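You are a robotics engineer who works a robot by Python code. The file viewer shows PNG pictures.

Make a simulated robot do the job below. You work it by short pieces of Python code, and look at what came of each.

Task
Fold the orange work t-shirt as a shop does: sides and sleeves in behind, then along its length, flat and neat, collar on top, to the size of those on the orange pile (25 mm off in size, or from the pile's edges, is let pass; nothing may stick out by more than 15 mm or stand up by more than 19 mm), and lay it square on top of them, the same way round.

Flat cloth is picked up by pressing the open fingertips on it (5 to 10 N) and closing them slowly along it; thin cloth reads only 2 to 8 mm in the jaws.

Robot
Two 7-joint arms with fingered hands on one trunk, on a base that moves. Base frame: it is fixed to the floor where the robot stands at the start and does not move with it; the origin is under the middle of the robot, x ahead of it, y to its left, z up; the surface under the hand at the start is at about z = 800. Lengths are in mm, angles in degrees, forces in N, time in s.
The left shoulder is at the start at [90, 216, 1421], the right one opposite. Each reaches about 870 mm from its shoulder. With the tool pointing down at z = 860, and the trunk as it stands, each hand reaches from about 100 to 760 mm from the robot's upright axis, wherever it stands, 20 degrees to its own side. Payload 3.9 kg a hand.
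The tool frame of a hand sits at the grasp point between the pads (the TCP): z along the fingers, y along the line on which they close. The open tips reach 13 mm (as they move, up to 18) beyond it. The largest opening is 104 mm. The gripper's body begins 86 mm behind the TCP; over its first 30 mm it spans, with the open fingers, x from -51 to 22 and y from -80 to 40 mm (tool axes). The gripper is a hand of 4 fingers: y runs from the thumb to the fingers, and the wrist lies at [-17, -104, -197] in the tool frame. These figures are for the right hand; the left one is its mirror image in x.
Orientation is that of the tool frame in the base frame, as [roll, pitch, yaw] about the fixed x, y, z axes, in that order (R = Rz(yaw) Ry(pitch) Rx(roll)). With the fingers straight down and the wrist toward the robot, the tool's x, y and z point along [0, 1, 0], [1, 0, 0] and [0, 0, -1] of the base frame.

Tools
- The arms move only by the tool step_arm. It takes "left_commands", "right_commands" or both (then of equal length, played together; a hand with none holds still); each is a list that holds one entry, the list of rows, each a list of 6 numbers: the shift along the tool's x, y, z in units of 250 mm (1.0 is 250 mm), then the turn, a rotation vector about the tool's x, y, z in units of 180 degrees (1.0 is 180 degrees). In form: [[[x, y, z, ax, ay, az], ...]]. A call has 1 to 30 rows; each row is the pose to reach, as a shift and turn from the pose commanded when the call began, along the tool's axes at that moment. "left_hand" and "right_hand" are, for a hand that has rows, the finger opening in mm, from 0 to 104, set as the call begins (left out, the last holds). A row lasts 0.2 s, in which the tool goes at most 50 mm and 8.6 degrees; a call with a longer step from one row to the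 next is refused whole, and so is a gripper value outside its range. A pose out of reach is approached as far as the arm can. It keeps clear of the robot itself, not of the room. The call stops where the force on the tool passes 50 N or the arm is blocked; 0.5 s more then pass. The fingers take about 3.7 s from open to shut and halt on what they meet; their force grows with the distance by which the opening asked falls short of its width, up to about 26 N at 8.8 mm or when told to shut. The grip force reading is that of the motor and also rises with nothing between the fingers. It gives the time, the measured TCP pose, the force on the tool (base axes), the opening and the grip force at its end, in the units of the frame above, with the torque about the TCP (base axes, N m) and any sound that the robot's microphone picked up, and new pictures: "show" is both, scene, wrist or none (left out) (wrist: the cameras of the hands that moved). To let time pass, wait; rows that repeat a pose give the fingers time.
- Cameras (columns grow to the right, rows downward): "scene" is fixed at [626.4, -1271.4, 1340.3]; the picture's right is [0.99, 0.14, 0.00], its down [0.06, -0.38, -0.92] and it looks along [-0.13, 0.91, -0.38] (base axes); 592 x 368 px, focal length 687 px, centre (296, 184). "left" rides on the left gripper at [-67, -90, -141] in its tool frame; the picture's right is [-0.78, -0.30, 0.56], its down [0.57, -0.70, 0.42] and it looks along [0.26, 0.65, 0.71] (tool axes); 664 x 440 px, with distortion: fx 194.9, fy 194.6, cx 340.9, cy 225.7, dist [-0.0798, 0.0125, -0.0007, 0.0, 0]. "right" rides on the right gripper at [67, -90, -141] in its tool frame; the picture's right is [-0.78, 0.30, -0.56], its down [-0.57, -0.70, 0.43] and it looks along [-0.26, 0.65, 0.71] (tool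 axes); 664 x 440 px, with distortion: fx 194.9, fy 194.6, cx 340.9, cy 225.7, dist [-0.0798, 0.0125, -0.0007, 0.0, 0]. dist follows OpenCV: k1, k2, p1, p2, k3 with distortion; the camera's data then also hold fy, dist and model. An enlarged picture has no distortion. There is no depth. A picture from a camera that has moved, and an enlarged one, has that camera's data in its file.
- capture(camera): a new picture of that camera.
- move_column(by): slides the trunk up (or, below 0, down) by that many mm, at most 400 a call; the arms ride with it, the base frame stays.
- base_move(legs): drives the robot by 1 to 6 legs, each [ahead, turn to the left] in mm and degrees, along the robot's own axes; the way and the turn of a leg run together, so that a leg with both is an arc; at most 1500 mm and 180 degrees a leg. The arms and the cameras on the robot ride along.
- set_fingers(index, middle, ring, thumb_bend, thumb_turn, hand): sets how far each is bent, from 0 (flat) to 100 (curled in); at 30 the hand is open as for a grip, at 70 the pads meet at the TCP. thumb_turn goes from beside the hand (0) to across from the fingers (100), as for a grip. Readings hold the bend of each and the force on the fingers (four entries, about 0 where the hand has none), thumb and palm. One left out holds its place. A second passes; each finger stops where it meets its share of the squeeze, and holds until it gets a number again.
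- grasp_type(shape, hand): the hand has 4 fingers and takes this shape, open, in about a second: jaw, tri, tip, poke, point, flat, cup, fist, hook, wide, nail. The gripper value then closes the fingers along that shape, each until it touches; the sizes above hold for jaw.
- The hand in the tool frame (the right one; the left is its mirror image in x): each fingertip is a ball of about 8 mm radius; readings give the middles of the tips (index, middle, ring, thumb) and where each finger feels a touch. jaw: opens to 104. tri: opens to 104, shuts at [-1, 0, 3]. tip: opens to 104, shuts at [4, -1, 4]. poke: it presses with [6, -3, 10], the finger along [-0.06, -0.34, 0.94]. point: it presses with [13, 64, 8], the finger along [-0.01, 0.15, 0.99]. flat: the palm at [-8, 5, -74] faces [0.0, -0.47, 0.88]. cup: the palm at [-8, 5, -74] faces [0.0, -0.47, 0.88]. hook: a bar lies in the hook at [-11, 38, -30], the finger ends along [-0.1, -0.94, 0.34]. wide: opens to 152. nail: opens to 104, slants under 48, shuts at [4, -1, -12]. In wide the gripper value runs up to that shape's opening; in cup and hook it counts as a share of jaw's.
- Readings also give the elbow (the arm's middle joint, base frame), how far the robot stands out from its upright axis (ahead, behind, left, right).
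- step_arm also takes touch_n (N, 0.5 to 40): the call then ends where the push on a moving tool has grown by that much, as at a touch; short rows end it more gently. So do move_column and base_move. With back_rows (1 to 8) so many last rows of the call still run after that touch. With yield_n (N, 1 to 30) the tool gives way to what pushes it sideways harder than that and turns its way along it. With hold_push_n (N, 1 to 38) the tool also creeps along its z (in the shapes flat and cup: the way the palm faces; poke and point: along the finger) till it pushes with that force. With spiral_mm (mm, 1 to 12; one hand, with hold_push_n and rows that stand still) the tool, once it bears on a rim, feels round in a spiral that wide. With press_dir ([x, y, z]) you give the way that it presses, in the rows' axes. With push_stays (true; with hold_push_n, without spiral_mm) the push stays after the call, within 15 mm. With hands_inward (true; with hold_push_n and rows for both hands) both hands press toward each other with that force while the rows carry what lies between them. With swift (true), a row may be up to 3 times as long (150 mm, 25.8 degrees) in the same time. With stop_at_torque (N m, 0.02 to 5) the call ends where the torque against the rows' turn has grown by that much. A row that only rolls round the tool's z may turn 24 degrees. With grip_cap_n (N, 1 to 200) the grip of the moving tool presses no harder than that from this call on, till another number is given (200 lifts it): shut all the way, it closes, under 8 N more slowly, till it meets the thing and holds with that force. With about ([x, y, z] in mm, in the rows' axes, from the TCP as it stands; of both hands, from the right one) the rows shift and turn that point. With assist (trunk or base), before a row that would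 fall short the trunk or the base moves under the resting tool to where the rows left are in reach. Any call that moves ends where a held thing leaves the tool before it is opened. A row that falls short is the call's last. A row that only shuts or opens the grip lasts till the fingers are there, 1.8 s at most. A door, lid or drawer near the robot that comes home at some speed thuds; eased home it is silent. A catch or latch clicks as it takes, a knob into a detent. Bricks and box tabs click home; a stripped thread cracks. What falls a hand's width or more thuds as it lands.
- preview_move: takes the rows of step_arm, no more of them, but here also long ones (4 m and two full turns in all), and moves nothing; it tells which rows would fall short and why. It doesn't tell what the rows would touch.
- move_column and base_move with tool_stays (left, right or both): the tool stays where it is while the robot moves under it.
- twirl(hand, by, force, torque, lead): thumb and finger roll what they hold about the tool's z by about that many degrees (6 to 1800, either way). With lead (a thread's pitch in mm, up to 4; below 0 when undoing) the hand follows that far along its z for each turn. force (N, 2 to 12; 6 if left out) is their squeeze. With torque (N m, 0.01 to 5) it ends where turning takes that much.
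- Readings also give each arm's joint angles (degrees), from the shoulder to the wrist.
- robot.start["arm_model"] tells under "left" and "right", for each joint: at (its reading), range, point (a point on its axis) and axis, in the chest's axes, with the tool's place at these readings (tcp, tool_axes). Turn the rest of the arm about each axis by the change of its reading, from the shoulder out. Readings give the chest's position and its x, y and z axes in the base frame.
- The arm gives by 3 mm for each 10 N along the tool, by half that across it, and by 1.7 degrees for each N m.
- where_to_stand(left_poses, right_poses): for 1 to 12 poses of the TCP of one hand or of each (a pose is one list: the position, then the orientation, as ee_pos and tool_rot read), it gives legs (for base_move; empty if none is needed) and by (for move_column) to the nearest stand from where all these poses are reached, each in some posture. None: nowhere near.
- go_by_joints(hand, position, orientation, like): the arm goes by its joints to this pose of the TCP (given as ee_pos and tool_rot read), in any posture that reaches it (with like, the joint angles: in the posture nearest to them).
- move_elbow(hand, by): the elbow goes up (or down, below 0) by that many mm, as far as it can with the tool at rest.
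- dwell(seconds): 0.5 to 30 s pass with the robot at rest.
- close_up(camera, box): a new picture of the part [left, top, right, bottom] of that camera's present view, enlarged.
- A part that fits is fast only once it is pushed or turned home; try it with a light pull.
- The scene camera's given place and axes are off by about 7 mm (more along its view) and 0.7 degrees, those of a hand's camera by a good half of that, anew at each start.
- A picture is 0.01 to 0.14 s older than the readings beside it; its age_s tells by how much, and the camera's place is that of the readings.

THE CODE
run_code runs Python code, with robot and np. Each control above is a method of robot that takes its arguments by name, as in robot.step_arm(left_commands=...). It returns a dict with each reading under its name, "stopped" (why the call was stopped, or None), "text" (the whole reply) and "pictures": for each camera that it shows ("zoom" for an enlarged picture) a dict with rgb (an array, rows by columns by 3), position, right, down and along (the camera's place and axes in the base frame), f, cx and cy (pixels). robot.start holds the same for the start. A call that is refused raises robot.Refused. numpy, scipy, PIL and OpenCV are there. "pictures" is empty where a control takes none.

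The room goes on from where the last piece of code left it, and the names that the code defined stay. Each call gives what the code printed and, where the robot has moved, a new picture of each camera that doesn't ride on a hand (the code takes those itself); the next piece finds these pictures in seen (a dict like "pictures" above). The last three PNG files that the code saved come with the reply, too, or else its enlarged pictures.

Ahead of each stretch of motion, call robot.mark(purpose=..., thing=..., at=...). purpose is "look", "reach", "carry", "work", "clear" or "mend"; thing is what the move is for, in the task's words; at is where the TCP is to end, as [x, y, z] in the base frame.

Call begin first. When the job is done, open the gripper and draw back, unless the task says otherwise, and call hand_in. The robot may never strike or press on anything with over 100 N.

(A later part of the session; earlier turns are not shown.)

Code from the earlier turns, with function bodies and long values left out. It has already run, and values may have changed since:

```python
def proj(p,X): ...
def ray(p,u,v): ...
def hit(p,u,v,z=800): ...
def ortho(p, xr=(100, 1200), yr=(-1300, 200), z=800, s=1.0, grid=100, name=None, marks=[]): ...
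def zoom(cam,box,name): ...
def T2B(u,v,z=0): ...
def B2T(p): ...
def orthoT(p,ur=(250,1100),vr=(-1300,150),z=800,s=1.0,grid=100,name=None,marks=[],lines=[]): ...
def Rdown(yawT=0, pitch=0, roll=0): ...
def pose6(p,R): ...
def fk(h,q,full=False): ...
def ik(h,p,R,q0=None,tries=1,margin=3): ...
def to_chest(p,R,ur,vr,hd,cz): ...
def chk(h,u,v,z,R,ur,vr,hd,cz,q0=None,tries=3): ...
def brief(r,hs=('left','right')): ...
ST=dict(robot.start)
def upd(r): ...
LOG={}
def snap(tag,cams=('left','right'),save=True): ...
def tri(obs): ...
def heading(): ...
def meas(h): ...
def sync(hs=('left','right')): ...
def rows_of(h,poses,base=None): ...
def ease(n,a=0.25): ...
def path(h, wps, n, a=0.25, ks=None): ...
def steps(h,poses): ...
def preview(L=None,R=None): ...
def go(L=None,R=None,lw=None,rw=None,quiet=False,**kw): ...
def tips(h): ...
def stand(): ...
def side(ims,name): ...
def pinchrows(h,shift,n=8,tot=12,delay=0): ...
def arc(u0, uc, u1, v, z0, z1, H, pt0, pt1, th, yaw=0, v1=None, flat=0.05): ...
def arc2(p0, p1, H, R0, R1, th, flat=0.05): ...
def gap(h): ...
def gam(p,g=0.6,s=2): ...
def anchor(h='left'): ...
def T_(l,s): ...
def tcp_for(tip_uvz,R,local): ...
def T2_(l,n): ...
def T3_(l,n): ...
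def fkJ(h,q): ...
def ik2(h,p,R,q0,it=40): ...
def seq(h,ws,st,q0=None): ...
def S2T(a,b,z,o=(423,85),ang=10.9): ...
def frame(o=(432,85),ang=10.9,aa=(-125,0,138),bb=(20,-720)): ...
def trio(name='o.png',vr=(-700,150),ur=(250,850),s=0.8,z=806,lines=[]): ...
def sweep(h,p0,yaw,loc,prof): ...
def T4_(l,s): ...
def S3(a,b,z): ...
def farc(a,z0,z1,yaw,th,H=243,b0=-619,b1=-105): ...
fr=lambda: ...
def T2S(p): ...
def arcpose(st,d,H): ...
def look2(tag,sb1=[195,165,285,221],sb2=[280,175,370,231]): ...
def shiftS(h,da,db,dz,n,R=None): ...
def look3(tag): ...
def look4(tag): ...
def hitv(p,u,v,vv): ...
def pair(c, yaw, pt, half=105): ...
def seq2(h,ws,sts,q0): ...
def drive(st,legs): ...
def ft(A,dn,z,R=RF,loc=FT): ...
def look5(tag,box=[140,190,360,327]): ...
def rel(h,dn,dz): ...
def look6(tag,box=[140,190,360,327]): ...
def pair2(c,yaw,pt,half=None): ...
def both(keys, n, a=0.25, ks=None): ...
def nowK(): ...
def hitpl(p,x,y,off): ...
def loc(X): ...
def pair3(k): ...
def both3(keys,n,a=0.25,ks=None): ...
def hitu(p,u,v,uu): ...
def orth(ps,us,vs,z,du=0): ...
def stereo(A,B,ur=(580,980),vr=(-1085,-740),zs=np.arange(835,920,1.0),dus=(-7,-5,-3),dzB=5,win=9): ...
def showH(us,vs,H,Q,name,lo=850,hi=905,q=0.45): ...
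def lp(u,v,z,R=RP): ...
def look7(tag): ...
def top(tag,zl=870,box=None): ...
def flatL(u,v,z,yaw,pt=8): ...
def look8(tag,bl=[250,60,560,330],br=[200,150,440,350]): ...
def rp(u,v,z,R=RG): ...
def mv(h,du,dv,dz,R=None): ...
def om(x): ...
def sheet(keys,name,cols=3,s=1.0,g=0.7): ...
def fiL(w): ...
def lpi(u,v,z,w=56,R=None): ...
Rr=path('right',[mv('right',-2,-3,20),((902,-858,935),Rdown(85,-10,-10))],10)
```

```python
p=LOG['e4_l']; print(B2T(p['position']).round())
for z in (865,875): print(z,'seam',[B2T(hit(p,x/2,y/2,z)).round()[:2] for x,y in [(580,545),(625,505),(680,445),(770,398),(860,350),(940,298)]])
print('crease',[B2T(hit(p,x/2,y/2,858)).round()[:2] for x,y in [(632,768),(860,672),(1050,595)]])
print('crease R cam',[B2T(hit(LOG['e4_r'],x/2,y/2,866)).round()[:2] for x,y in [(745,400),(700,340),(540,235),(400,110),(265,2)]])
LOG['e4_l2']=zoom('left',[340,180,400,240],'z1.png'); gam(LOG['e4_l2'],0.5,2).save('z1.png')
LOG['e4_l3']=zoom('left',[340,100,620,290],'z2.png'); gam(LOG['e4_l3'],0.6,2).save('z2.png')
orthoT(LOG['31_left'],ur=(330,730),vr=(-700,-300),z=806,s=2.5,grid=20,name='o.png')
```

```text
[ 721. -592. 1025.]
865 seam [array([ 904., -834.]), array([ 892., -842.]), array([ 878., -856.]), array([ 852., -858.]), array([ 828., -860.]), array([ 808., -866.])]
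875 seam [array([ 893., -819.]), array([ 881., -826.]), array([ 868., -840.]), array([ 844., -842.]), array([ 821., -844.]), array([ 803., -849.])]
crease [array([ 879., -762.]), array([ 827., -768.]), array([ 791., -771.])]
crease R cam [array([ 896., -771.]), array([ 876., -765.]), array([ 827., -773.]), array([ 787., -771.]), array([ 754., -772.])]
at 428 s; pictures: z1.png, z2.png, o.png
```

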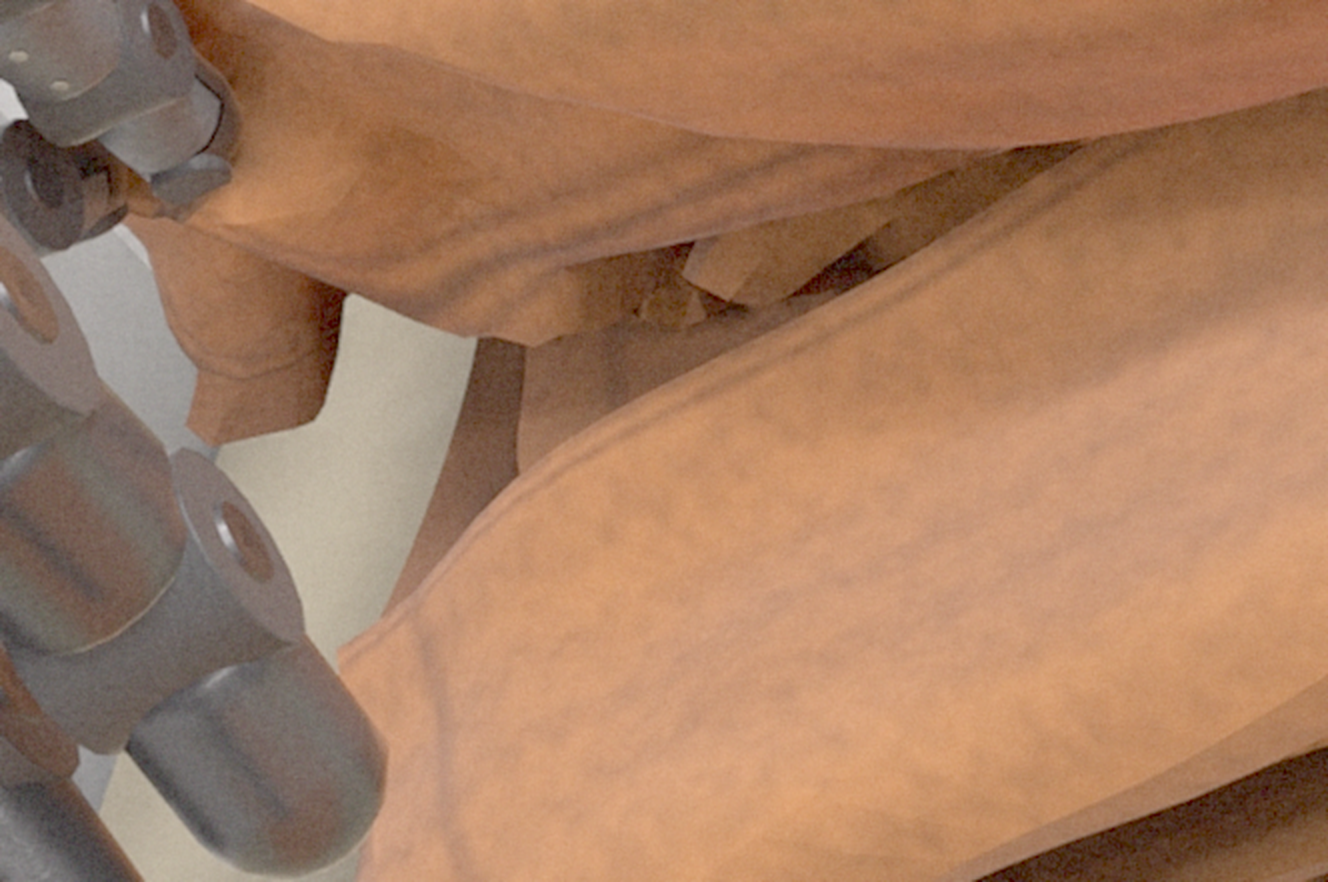

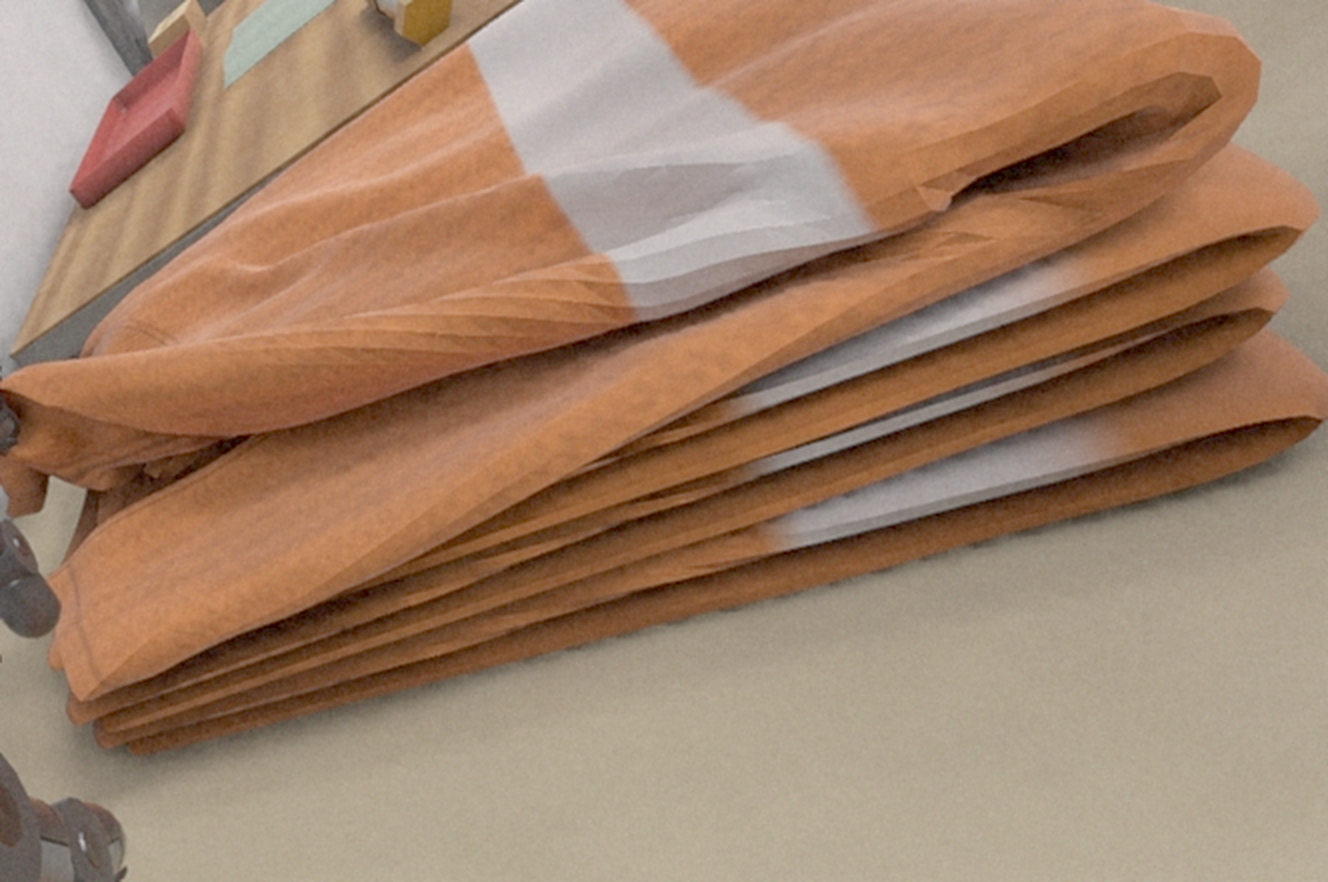

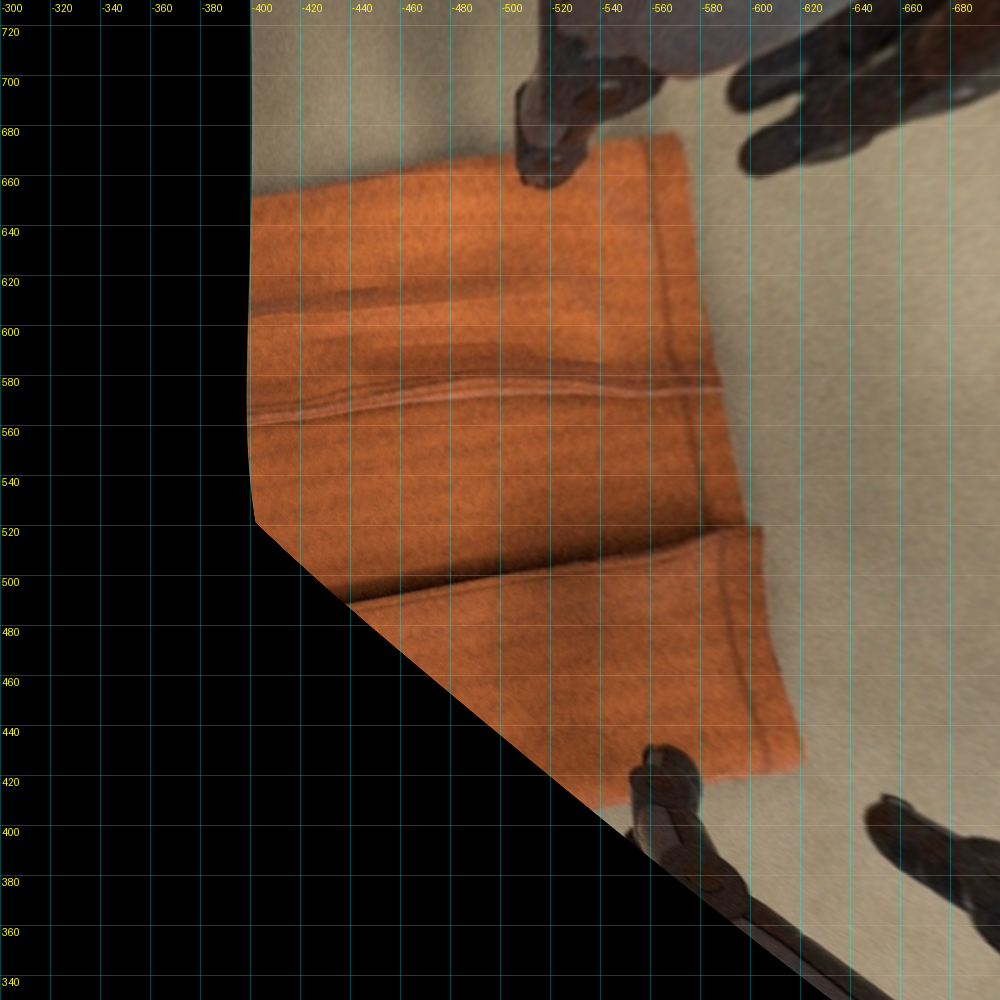

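```python
LC=Rdown(-74,38,0)
robot.mark(purpose='mend',thing='orange work t-shirt: pinch the crease of the hem flap',at=[float(x) for x in T2B(860,-782,864)])
Rr=path('right',[((886,-900,965),Rdown(85,8,-8))],12)
Lp=path('left',[((850,-712,880),Rdown(-72,33,0)),((858,-750,863),LC)],12)
preview(Lp,Rr)
preview(Lp+[(T2B(860,-782,864),LC),(T2B(858,-810,880),LC),(T2B(852,-845,880),LC)],None)
```

```text
L steps [13.   2.3]
R steps [6. 2.]
left hand would fall short: row 7, 8, 9, 10, 11, 12 (row 7: joint 4 at its end (1 is at the shoulder); short by 9.0 mm and 2.0 degrees; the last pose is in reach with the trunk moved by -50.0 mm; with assist the robot looks for a place from which the rows are in reach)
left fingertips at the last pose, as now bent (base frame): [[619.0, -977.0, 879.0], [639.0, -976.0, 878.0], [660.0, -974.0, 882.0], [628.0, -928.0, 842.0]]
right fingertips at the last pose, as now bent (base frame): [[610.0, -1097.0, 961.0], [627.0, -1103.0, 963.0], [642.0, -1112.0, 969.0], [612.0, -1114.0, 960.0]]
L steps [35.5  2.3]
left hand would fall short: row 7, 8, 9, 10, 11, 12, 13, 14, 15 (row 7: joint 4 at its end (1 is at the shoulder); short by 9.0 mm and 2.0 degrees; another posture of the arm reaches the last pose; with assist the robot looks for a place from which the rows are in reach)
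left fingertips at the last pose, as now bent (base frame): [[588.0, -1067.0, 895.0], [608.0, -1066.0, 895.0], [629.0, -1064.0, 899.0], [597.0, -1018.0, 859.0]]
at 428 s; pictures: scene
```

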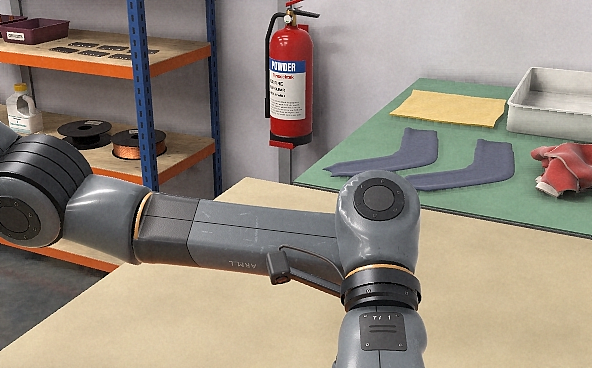

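```python
for yw,pt,rl in [(-60,35,0),(-55,38,0),(-62,32,8),(-50,38,-6)]:
    LC=Rdown(yw,pt,rl); print(yw,pt,rl)
    Lp=path('left',[((850,-712,880),Rdown(yw-3,pt-5,rl)),((858,-750,863),LC)],12)
    preview(Lp+[(T2B(860,-782,864),LC),(T2B(858,-810,880),LC),(T2B(852,-845,880),LC)],None)
    print([B2T(LC@np.array(x,float)).round() for x in [(-8.5,25,4.5),(11,25,5),(32,25,1),(0,-26,3)]])
```

```text
-60 35 0
L steps [35.5  2.1]
every row is in reach
left fingertips at the last pose, as now bent (base frame): [[595.0, -1069.0, 894.0], [614.0, -1063.0, 894.0], [634.0, -1057.0, 898.0], [591.0, -1018.0, 860.0]]
[array([  4., -24.,  11.]), array([ 21., -15.,  10.]), array([38., -2., 14.]), array([-10.,  17., -17.])]
-55 38 0
L steps [35.5  2.6]
every row is in reach
left fingertips at the last pose, as now bent (base frame): [[597.0, -1069.0, 896.0], [616.0, -1061.0, 895.0], [635.0, -1052.0, 899.0], [590.0, -1020.0, 859.0]]
[array([  6., -23.,  12.]), array([ 22., -12.,  11.]), array([38.,  2., 15.]), array([-11.,  15., -18.])]
-62 32 8
L steps [35.5  2.1]
every row is in reach
left fingertips at the last pose, as now bent (base frame): [[595.0, -1070.0, 892.0], [614.0, -1064.0, 894.0], [633.0, -1057.0, 900.0], [592.0, -1017.0, 861.0]]
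[array([  4., -25.,   8.]), array([ 21., -15.,  10.]), array([37., -2., 16.]), array([ -9.,  18., -16.])]
-50 38 -6
L steps [35.5  2.9]
every row is in reach
left fingertips at the last pose, as now bent (base frame): [[599.0, -1068.0, 896.0], [618.0, -1060.0, 894.0], [637.0, -1051.0, 896.0], [588.0, -1021.0, 859.0]]
[array([  7., -23.,  13.]), array([ 23., -11.,  11.]), array([39.,  3., 12.]), array([-12.,  14., -18.])]
at 428 s; pictures: scene
```

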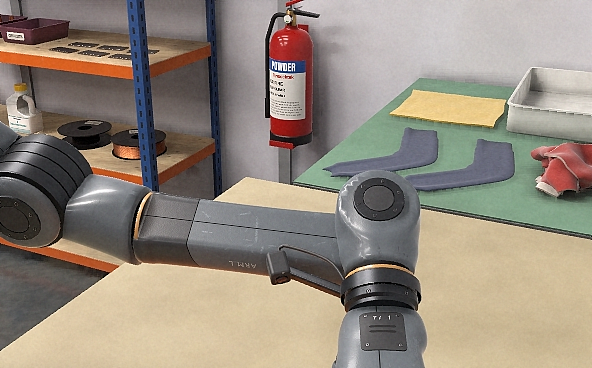

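```python
LC=Rdown(-60,36,0)
Lp=path('left',[((850,-712,882),Rdown(-62,31,0)),((858,-748,865),LC)],12)
Rr=path('right',[((886,-900,965),Rdown(85,8,-8))],12)
preview(Lp,Rr)
r=go(Lp,Rr,lw=36)
print(tips('left'),gap('right'),B2T(ST['left_elbow']))
look8('e5',bl=[290,130,450,290],br=[230,100,400,290])
```

```text
L steps [12.2  2.2]
R steps [6. 2.]
every row is in reach
left fingertips at the last pose, as now bent (base frame): [[627.0, -977.0, 880.0], [646.0, -971.0, 879.0], [666.0, -964.0, 883.0], [623.0, -927.0, 845.0]]
right fingertips at the last pose, as now bent (base frame): [[610.0, -1097.0, 961.0], [627.0, -1103.0, 963.0], [642.0, -1112.0, 969.0], [612.0, -1114.0, 960.0]]
t 430.4 stopped None robot [-54.0, -933.5, -3.3] chest z 1231.5
  left uvz [ 858.5 -747.8  864.7] rot [143.9, -0.3, 14.8] F [0.4, -0.4, 0.7] w 36.8 g 0.2 q [44.8, 5.8, 11.7, 26.6, -100.0, 68.2, 74.7]
  right uvz [ 885.5 -899.3  965.8] rot [172.4, 7.8, 158.5] F [-0.1, 0.1, -0.4] w 0.0 g 16.1 q [45.3, 31.0, -16.2, 58.2, -103.7, 72.5, 110.4]
  >> ["left joints allow a turn about the tool's z of: [10.0, -70.0]", "right joints allow a turn about the tool's z of: [60.0, -50.0]"]
[[ 861.8 -772.1  876.9]
 [ 879.6 -762.7  877.1]
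 [ 896.2 -749.7  879.5]
 [ 849.  -731.5  847. ]] [17.8, 19.8, 32.0] [ 445.69675522 -628.09395984 1048.9       ]
at 430 s; pictures: scene, a.png, z1.png, z2.png
```

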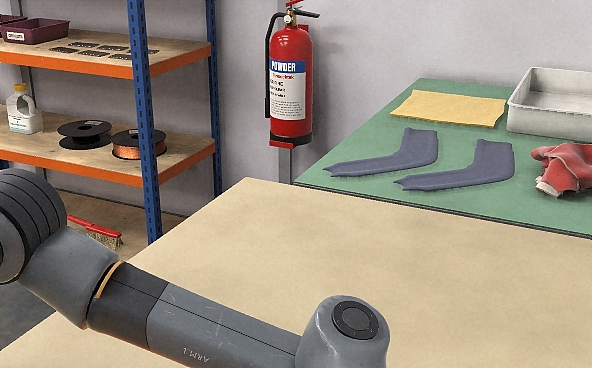

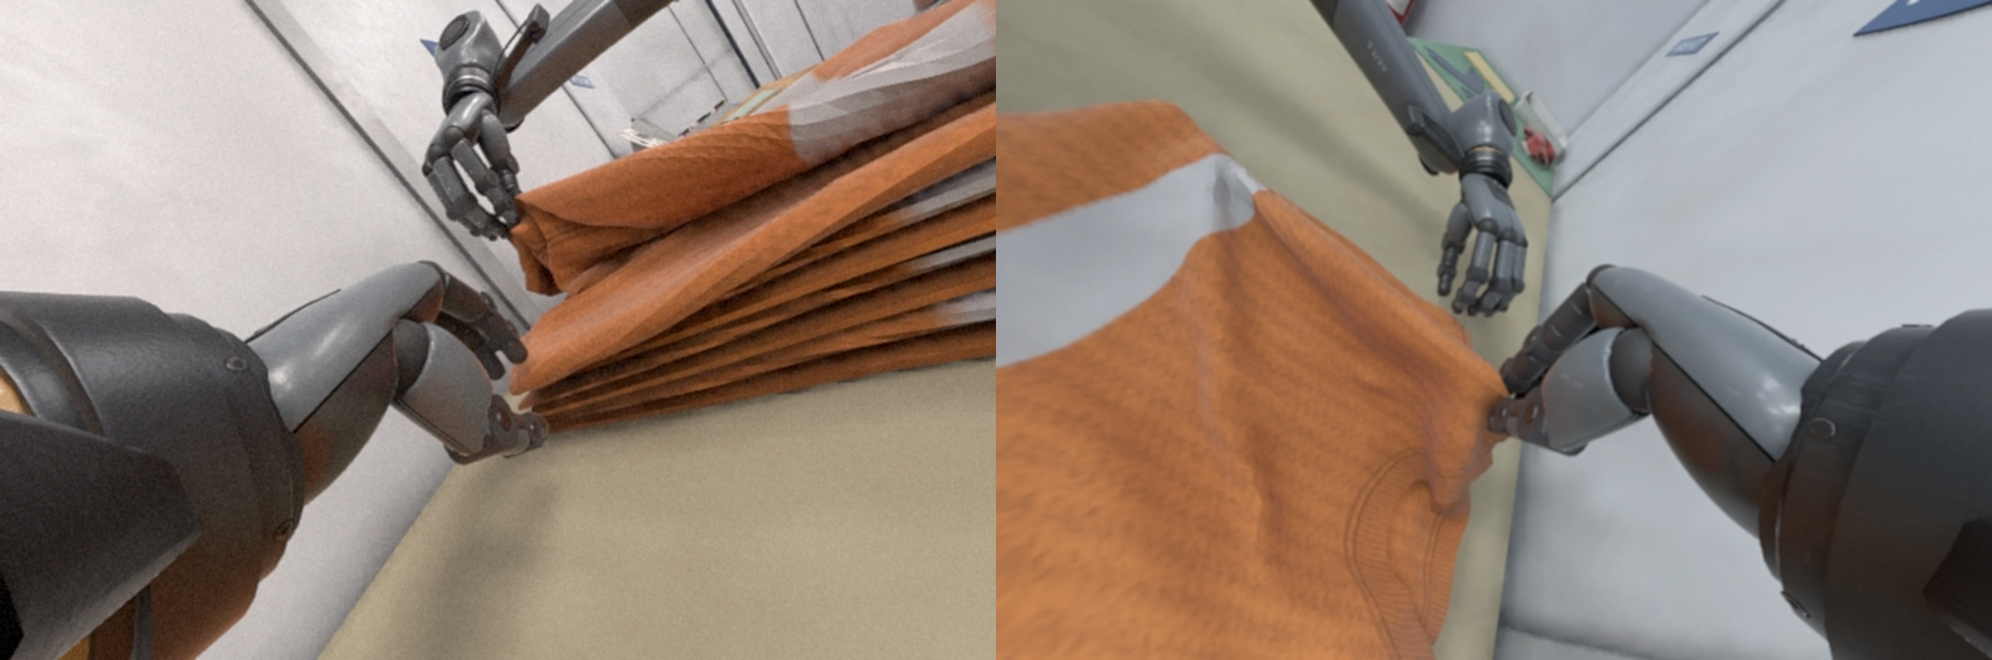

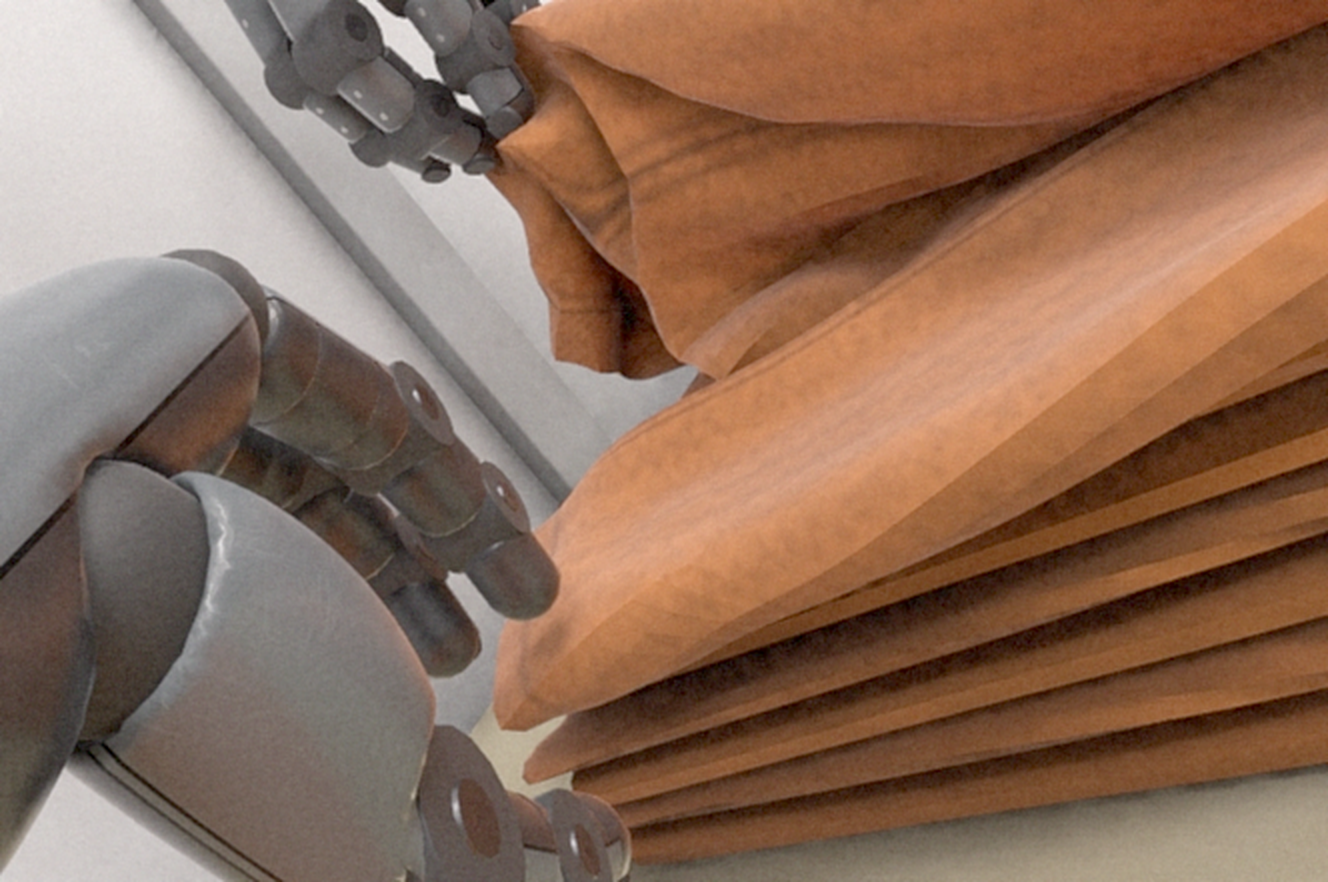

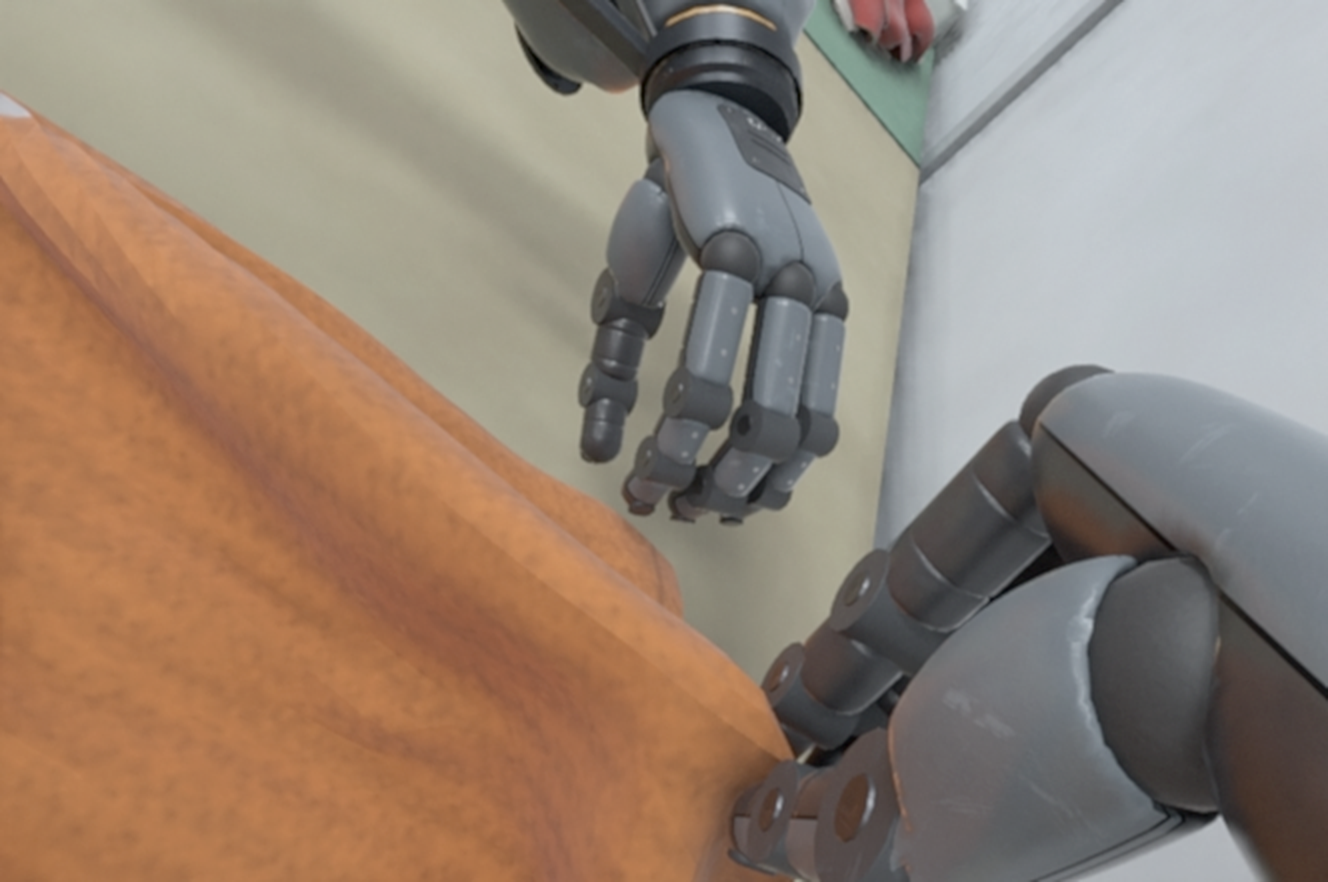

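```python
print(tri([('e5_l',512/2,728/2),('e4_l',632/2,768/2)]), tri([('e5_l',537/2,528/2),('e4_l2',340/2,655/2)]))
Lp=path('left',[((857,-784,863),LC)],6)
r=go(Lp,None,touch_n=3)
print(tips('left'))
look8('e6',bl=[290,130,450,290],br=[260,140,380,270])
```

```text
(array([ 888.1, -772.6,  848.4]), [0.7, 0.7]) (array([ 904.2, -832.8,  866.5]), [1.3, 1.3])
t 432.5 stopped None robot [-54.0, -933.5, -3.3] chest z 1231.4
  left uvz [ 856.9 -783.6  862.8] rot [144.0, -0.3, 14.8] F [0.5, 0.0, 0.5] w 36.8 g 0.0 q [42.6, 2.6, 9.5, 30.9, -100.8, 65.3, 77.1]
  >> ["left joints allow a turn about the tool's z of: [10.0, -60.0]"]
[[ 860.2 -808.   875. ]
 [ 878.  -798.6  875.2]
 [ 894.6 -785.5  877.6]
 [ 847.3 -767.3  845.1]]
at 432 s; pictures: scene, a.png, z1.png, z2.png
```

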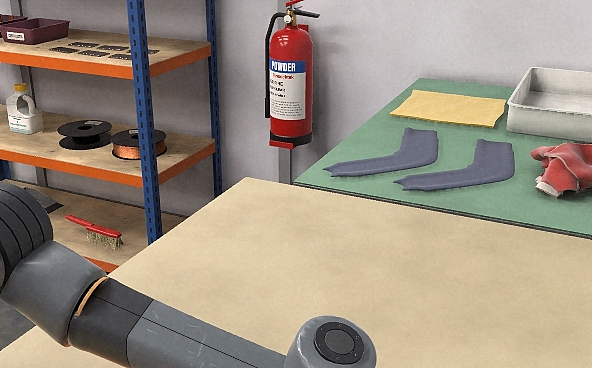

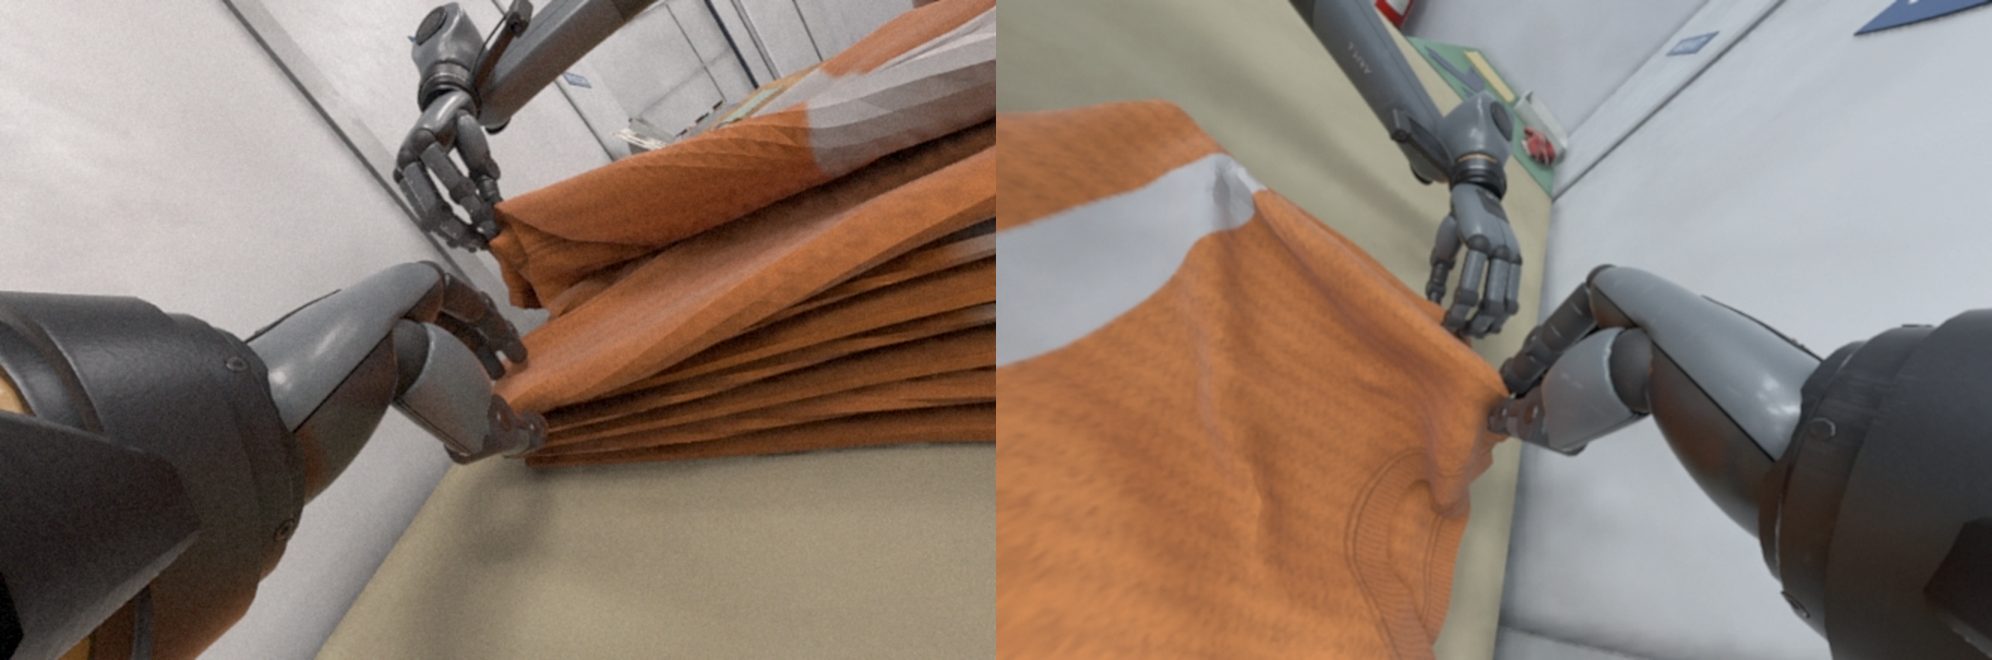

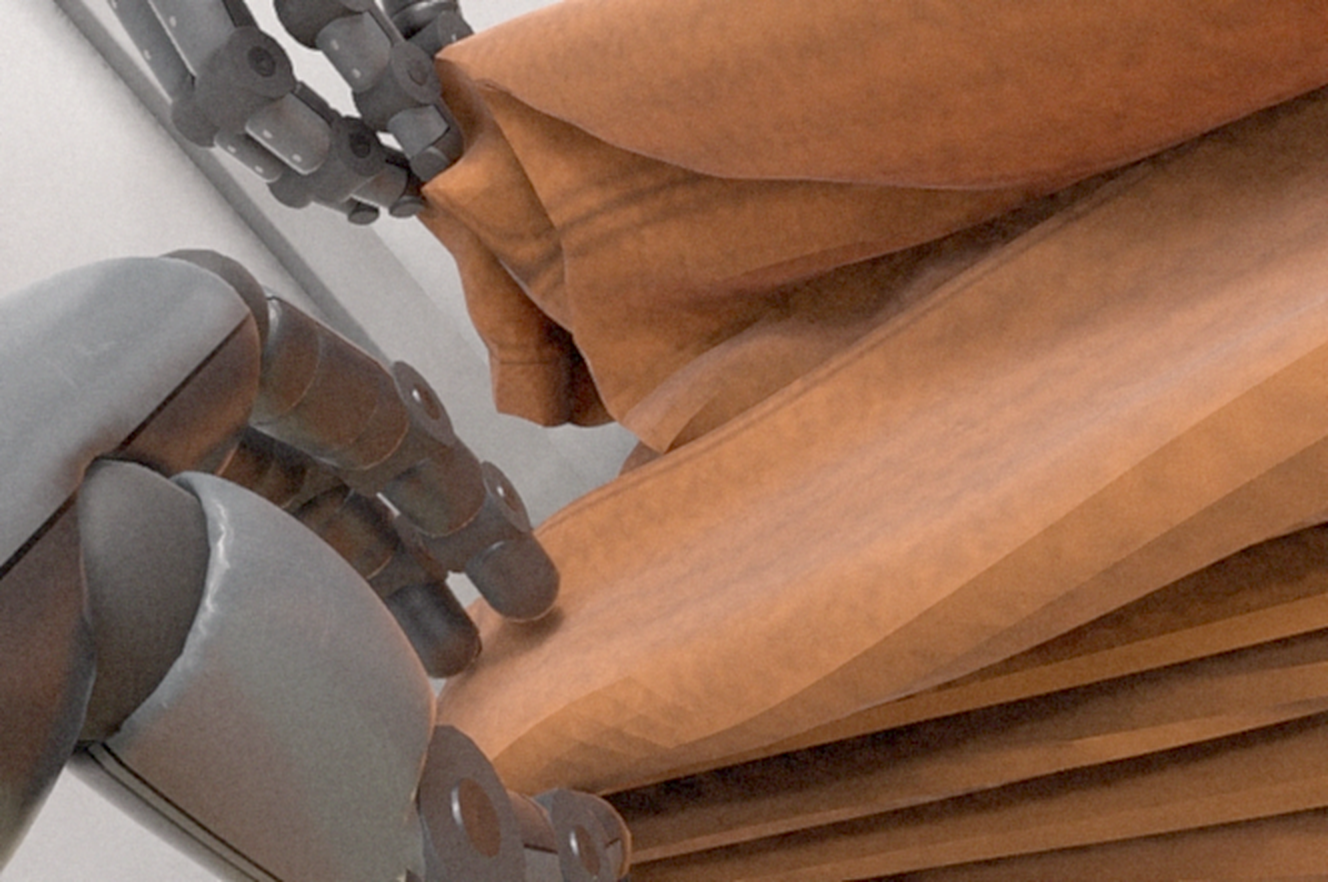

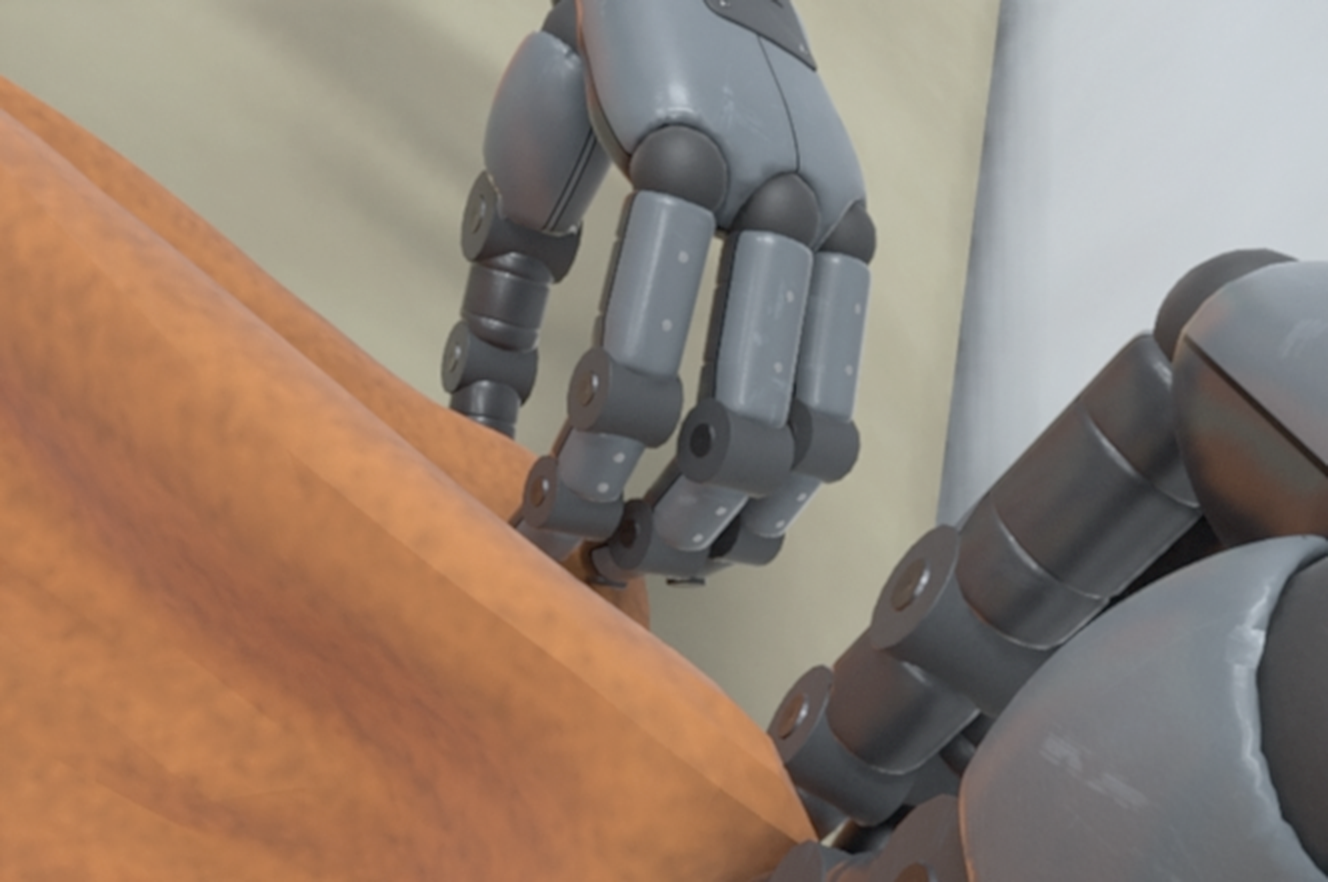

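```python
Lp=path('left',[mv('left',0,-8,-1)],3,a=0.1)
r=go(Lp,None,touch_n=2.5)
Lp=path('left',[mv('left',0,0,8),mv('left',0,-3,11)],7,a=0.05,ks=np.array([0,0.45,1]))
r=go(Lp,None,lw=0,grip_cap_n=10)
print(tips('left'),gap('left'))
look8('e7',bl=[290,130,450,290],br=[260,140,380,270])
```

```text
t 433.5 stopped None robot [-54.0, -933.5, -3.3] chest z 1231.4
  left uvz [ 857.4 -791.4  861.6] rot [144.0, -0.3, 14.8] F [0.7, 0.1, 0.4] w 36.8 g 0.0 q [42.5, 2.0, 9.1, 30.9, -100.8, 64.5, 77.1]
  >> ["left joints allow a turn about the tool's z of: [10.0, -60.0]"]
t 435.4 stopped None robot [-54.0, -933.5, -3.3] chest z 1231.5
  left uvz [ 856.8 -794.6  873.5] rot [144.0, -0.3, 14.8] F [0.5, 0.4, 1.1] w 0.0 g 4.9 q [41.4, 1.9, 8.0, 34.7, -101.4, 64.7, 80.1]
  >> ["left joints allow a turn about the tool's z of: [20.0, -60.0]"]
[[ 855.2 -804.2  872.7]
 [ 869.6 -794.6  870.3]
 [ 883.3 -780.9  872.9]
 [ 852.8 -787.7  861.5]] [20.1, 20.2, 33.2]
at 436 s; pictures: scene, a.png, z1.png, z2.png
```

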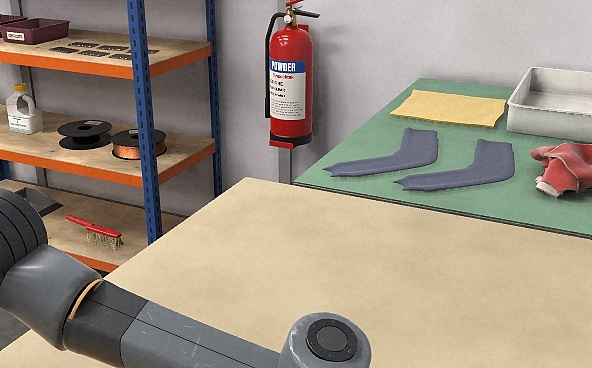

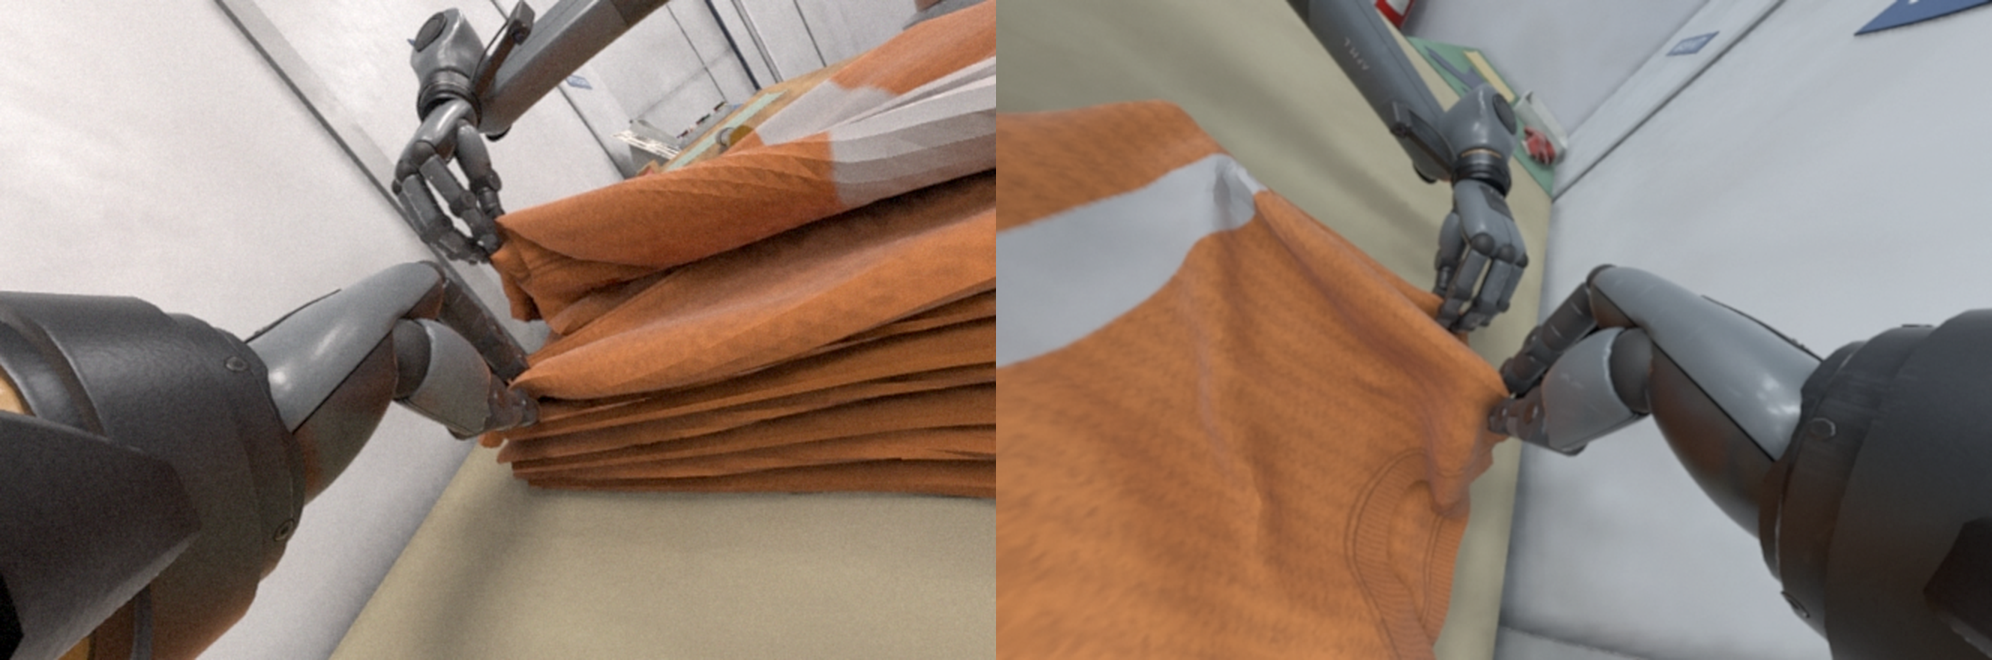

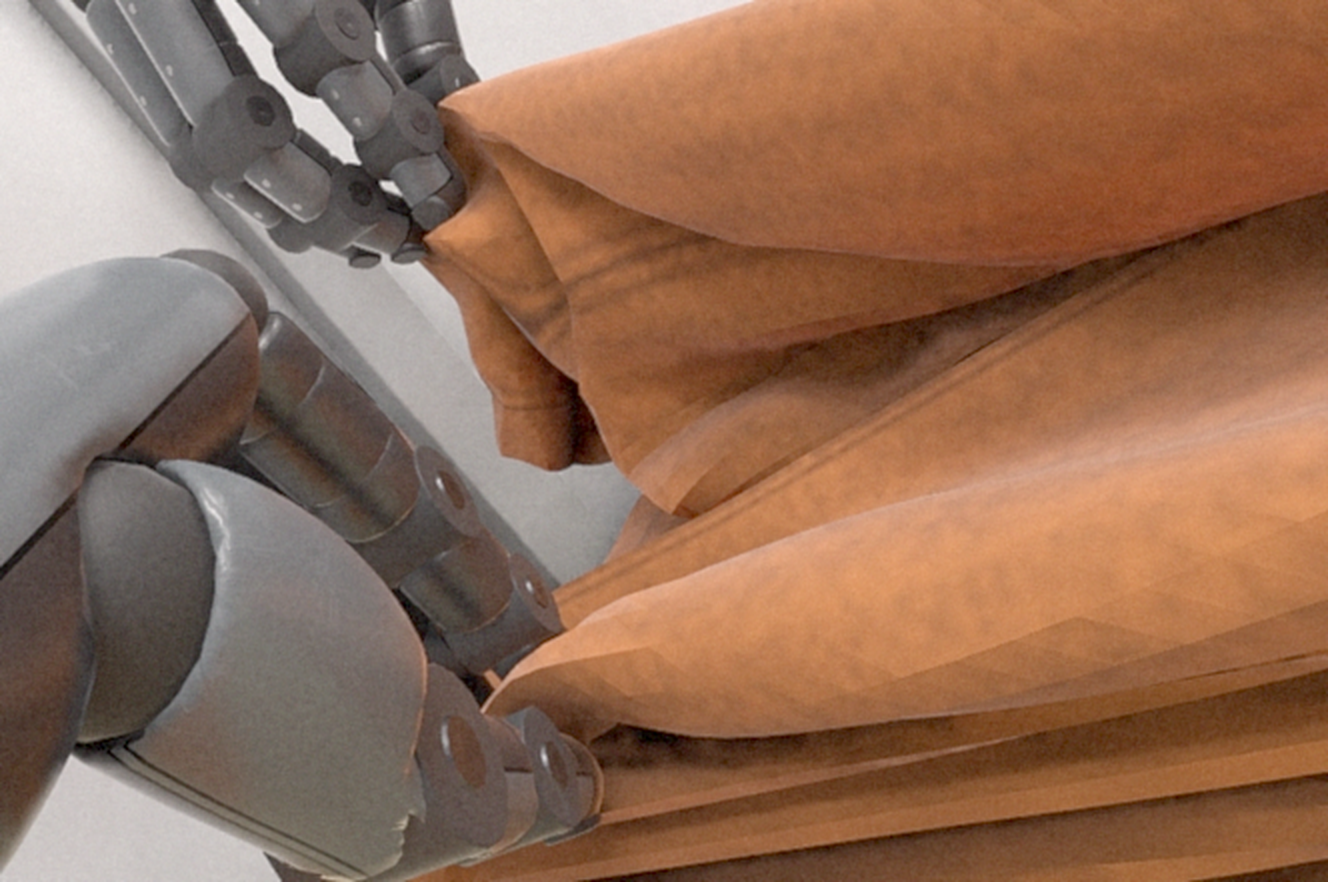

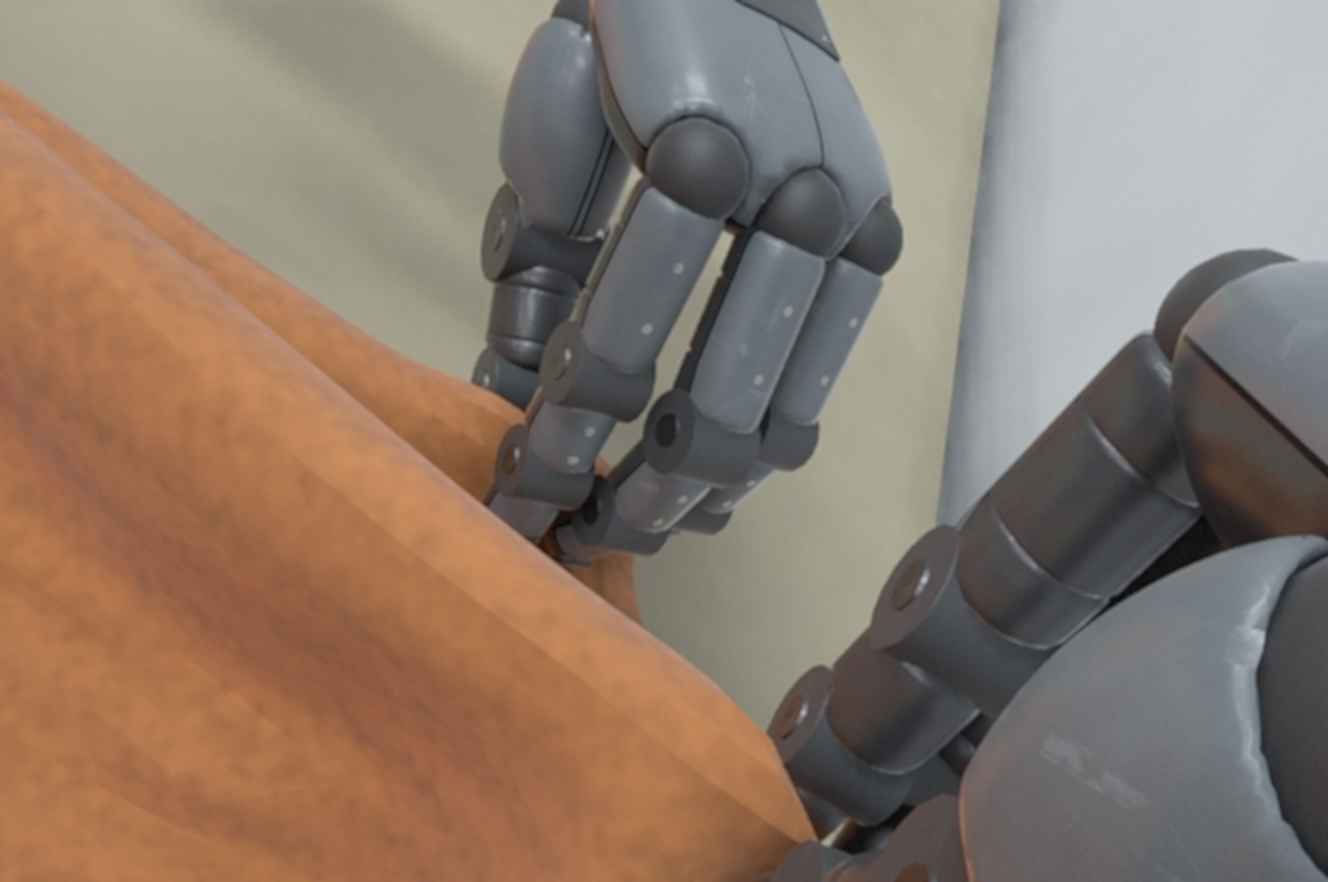

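```python
robot.mark(purpose='mend',thing='orange work t-shirt: slide the hem flap in',at=[float(x) for x in T2B(852,-850,888)])
Lp=path('left',[mv('left',0,-4,11),mv('left',-3,-35,14)],9)
preview(Lp,None)
r=go(Lp,None)
print(tips('left'),gap('left'))
look8('e8',bl=[290,130,520,320],br=[260,140,380,270])
```

```text
L steps [7.7 0. ]
every row is in reach
left fingertips at the last pose, as now bent (base frame): [[598.0, -1036.0, 887.0], [615.0, -1031.0, 885.0], [631.0, -1020.0, 887.0], [601.0, -1018.0, 876.0]]
t 438.3 stopped None robot [-54.0, -933.5, -3.3] chest z 1231.2
  left uvz [ 854.  -829.7  886.6] rot [144.0, -0.3, 14.8] F [0.2, 0.0, 0.4] w 0.0 g 7.8 q [39.3, -1.9, 8.0, 41.1, -106.1, 63.3, 84.9]
  >> ["left joints allow a turn about the tool's z of: [20.0, -50.0]"]
[[ 851.3 -839.7  884.9]
 [ 866.8 -829.7  883.4]
 [ 879.7 -815.9  885.5]
 [ 849.2 -823.   875.4]] [19.3, 20.5, 32.8]
at 438 s; pictures: scene, a.png, z1.png, z2.png
```

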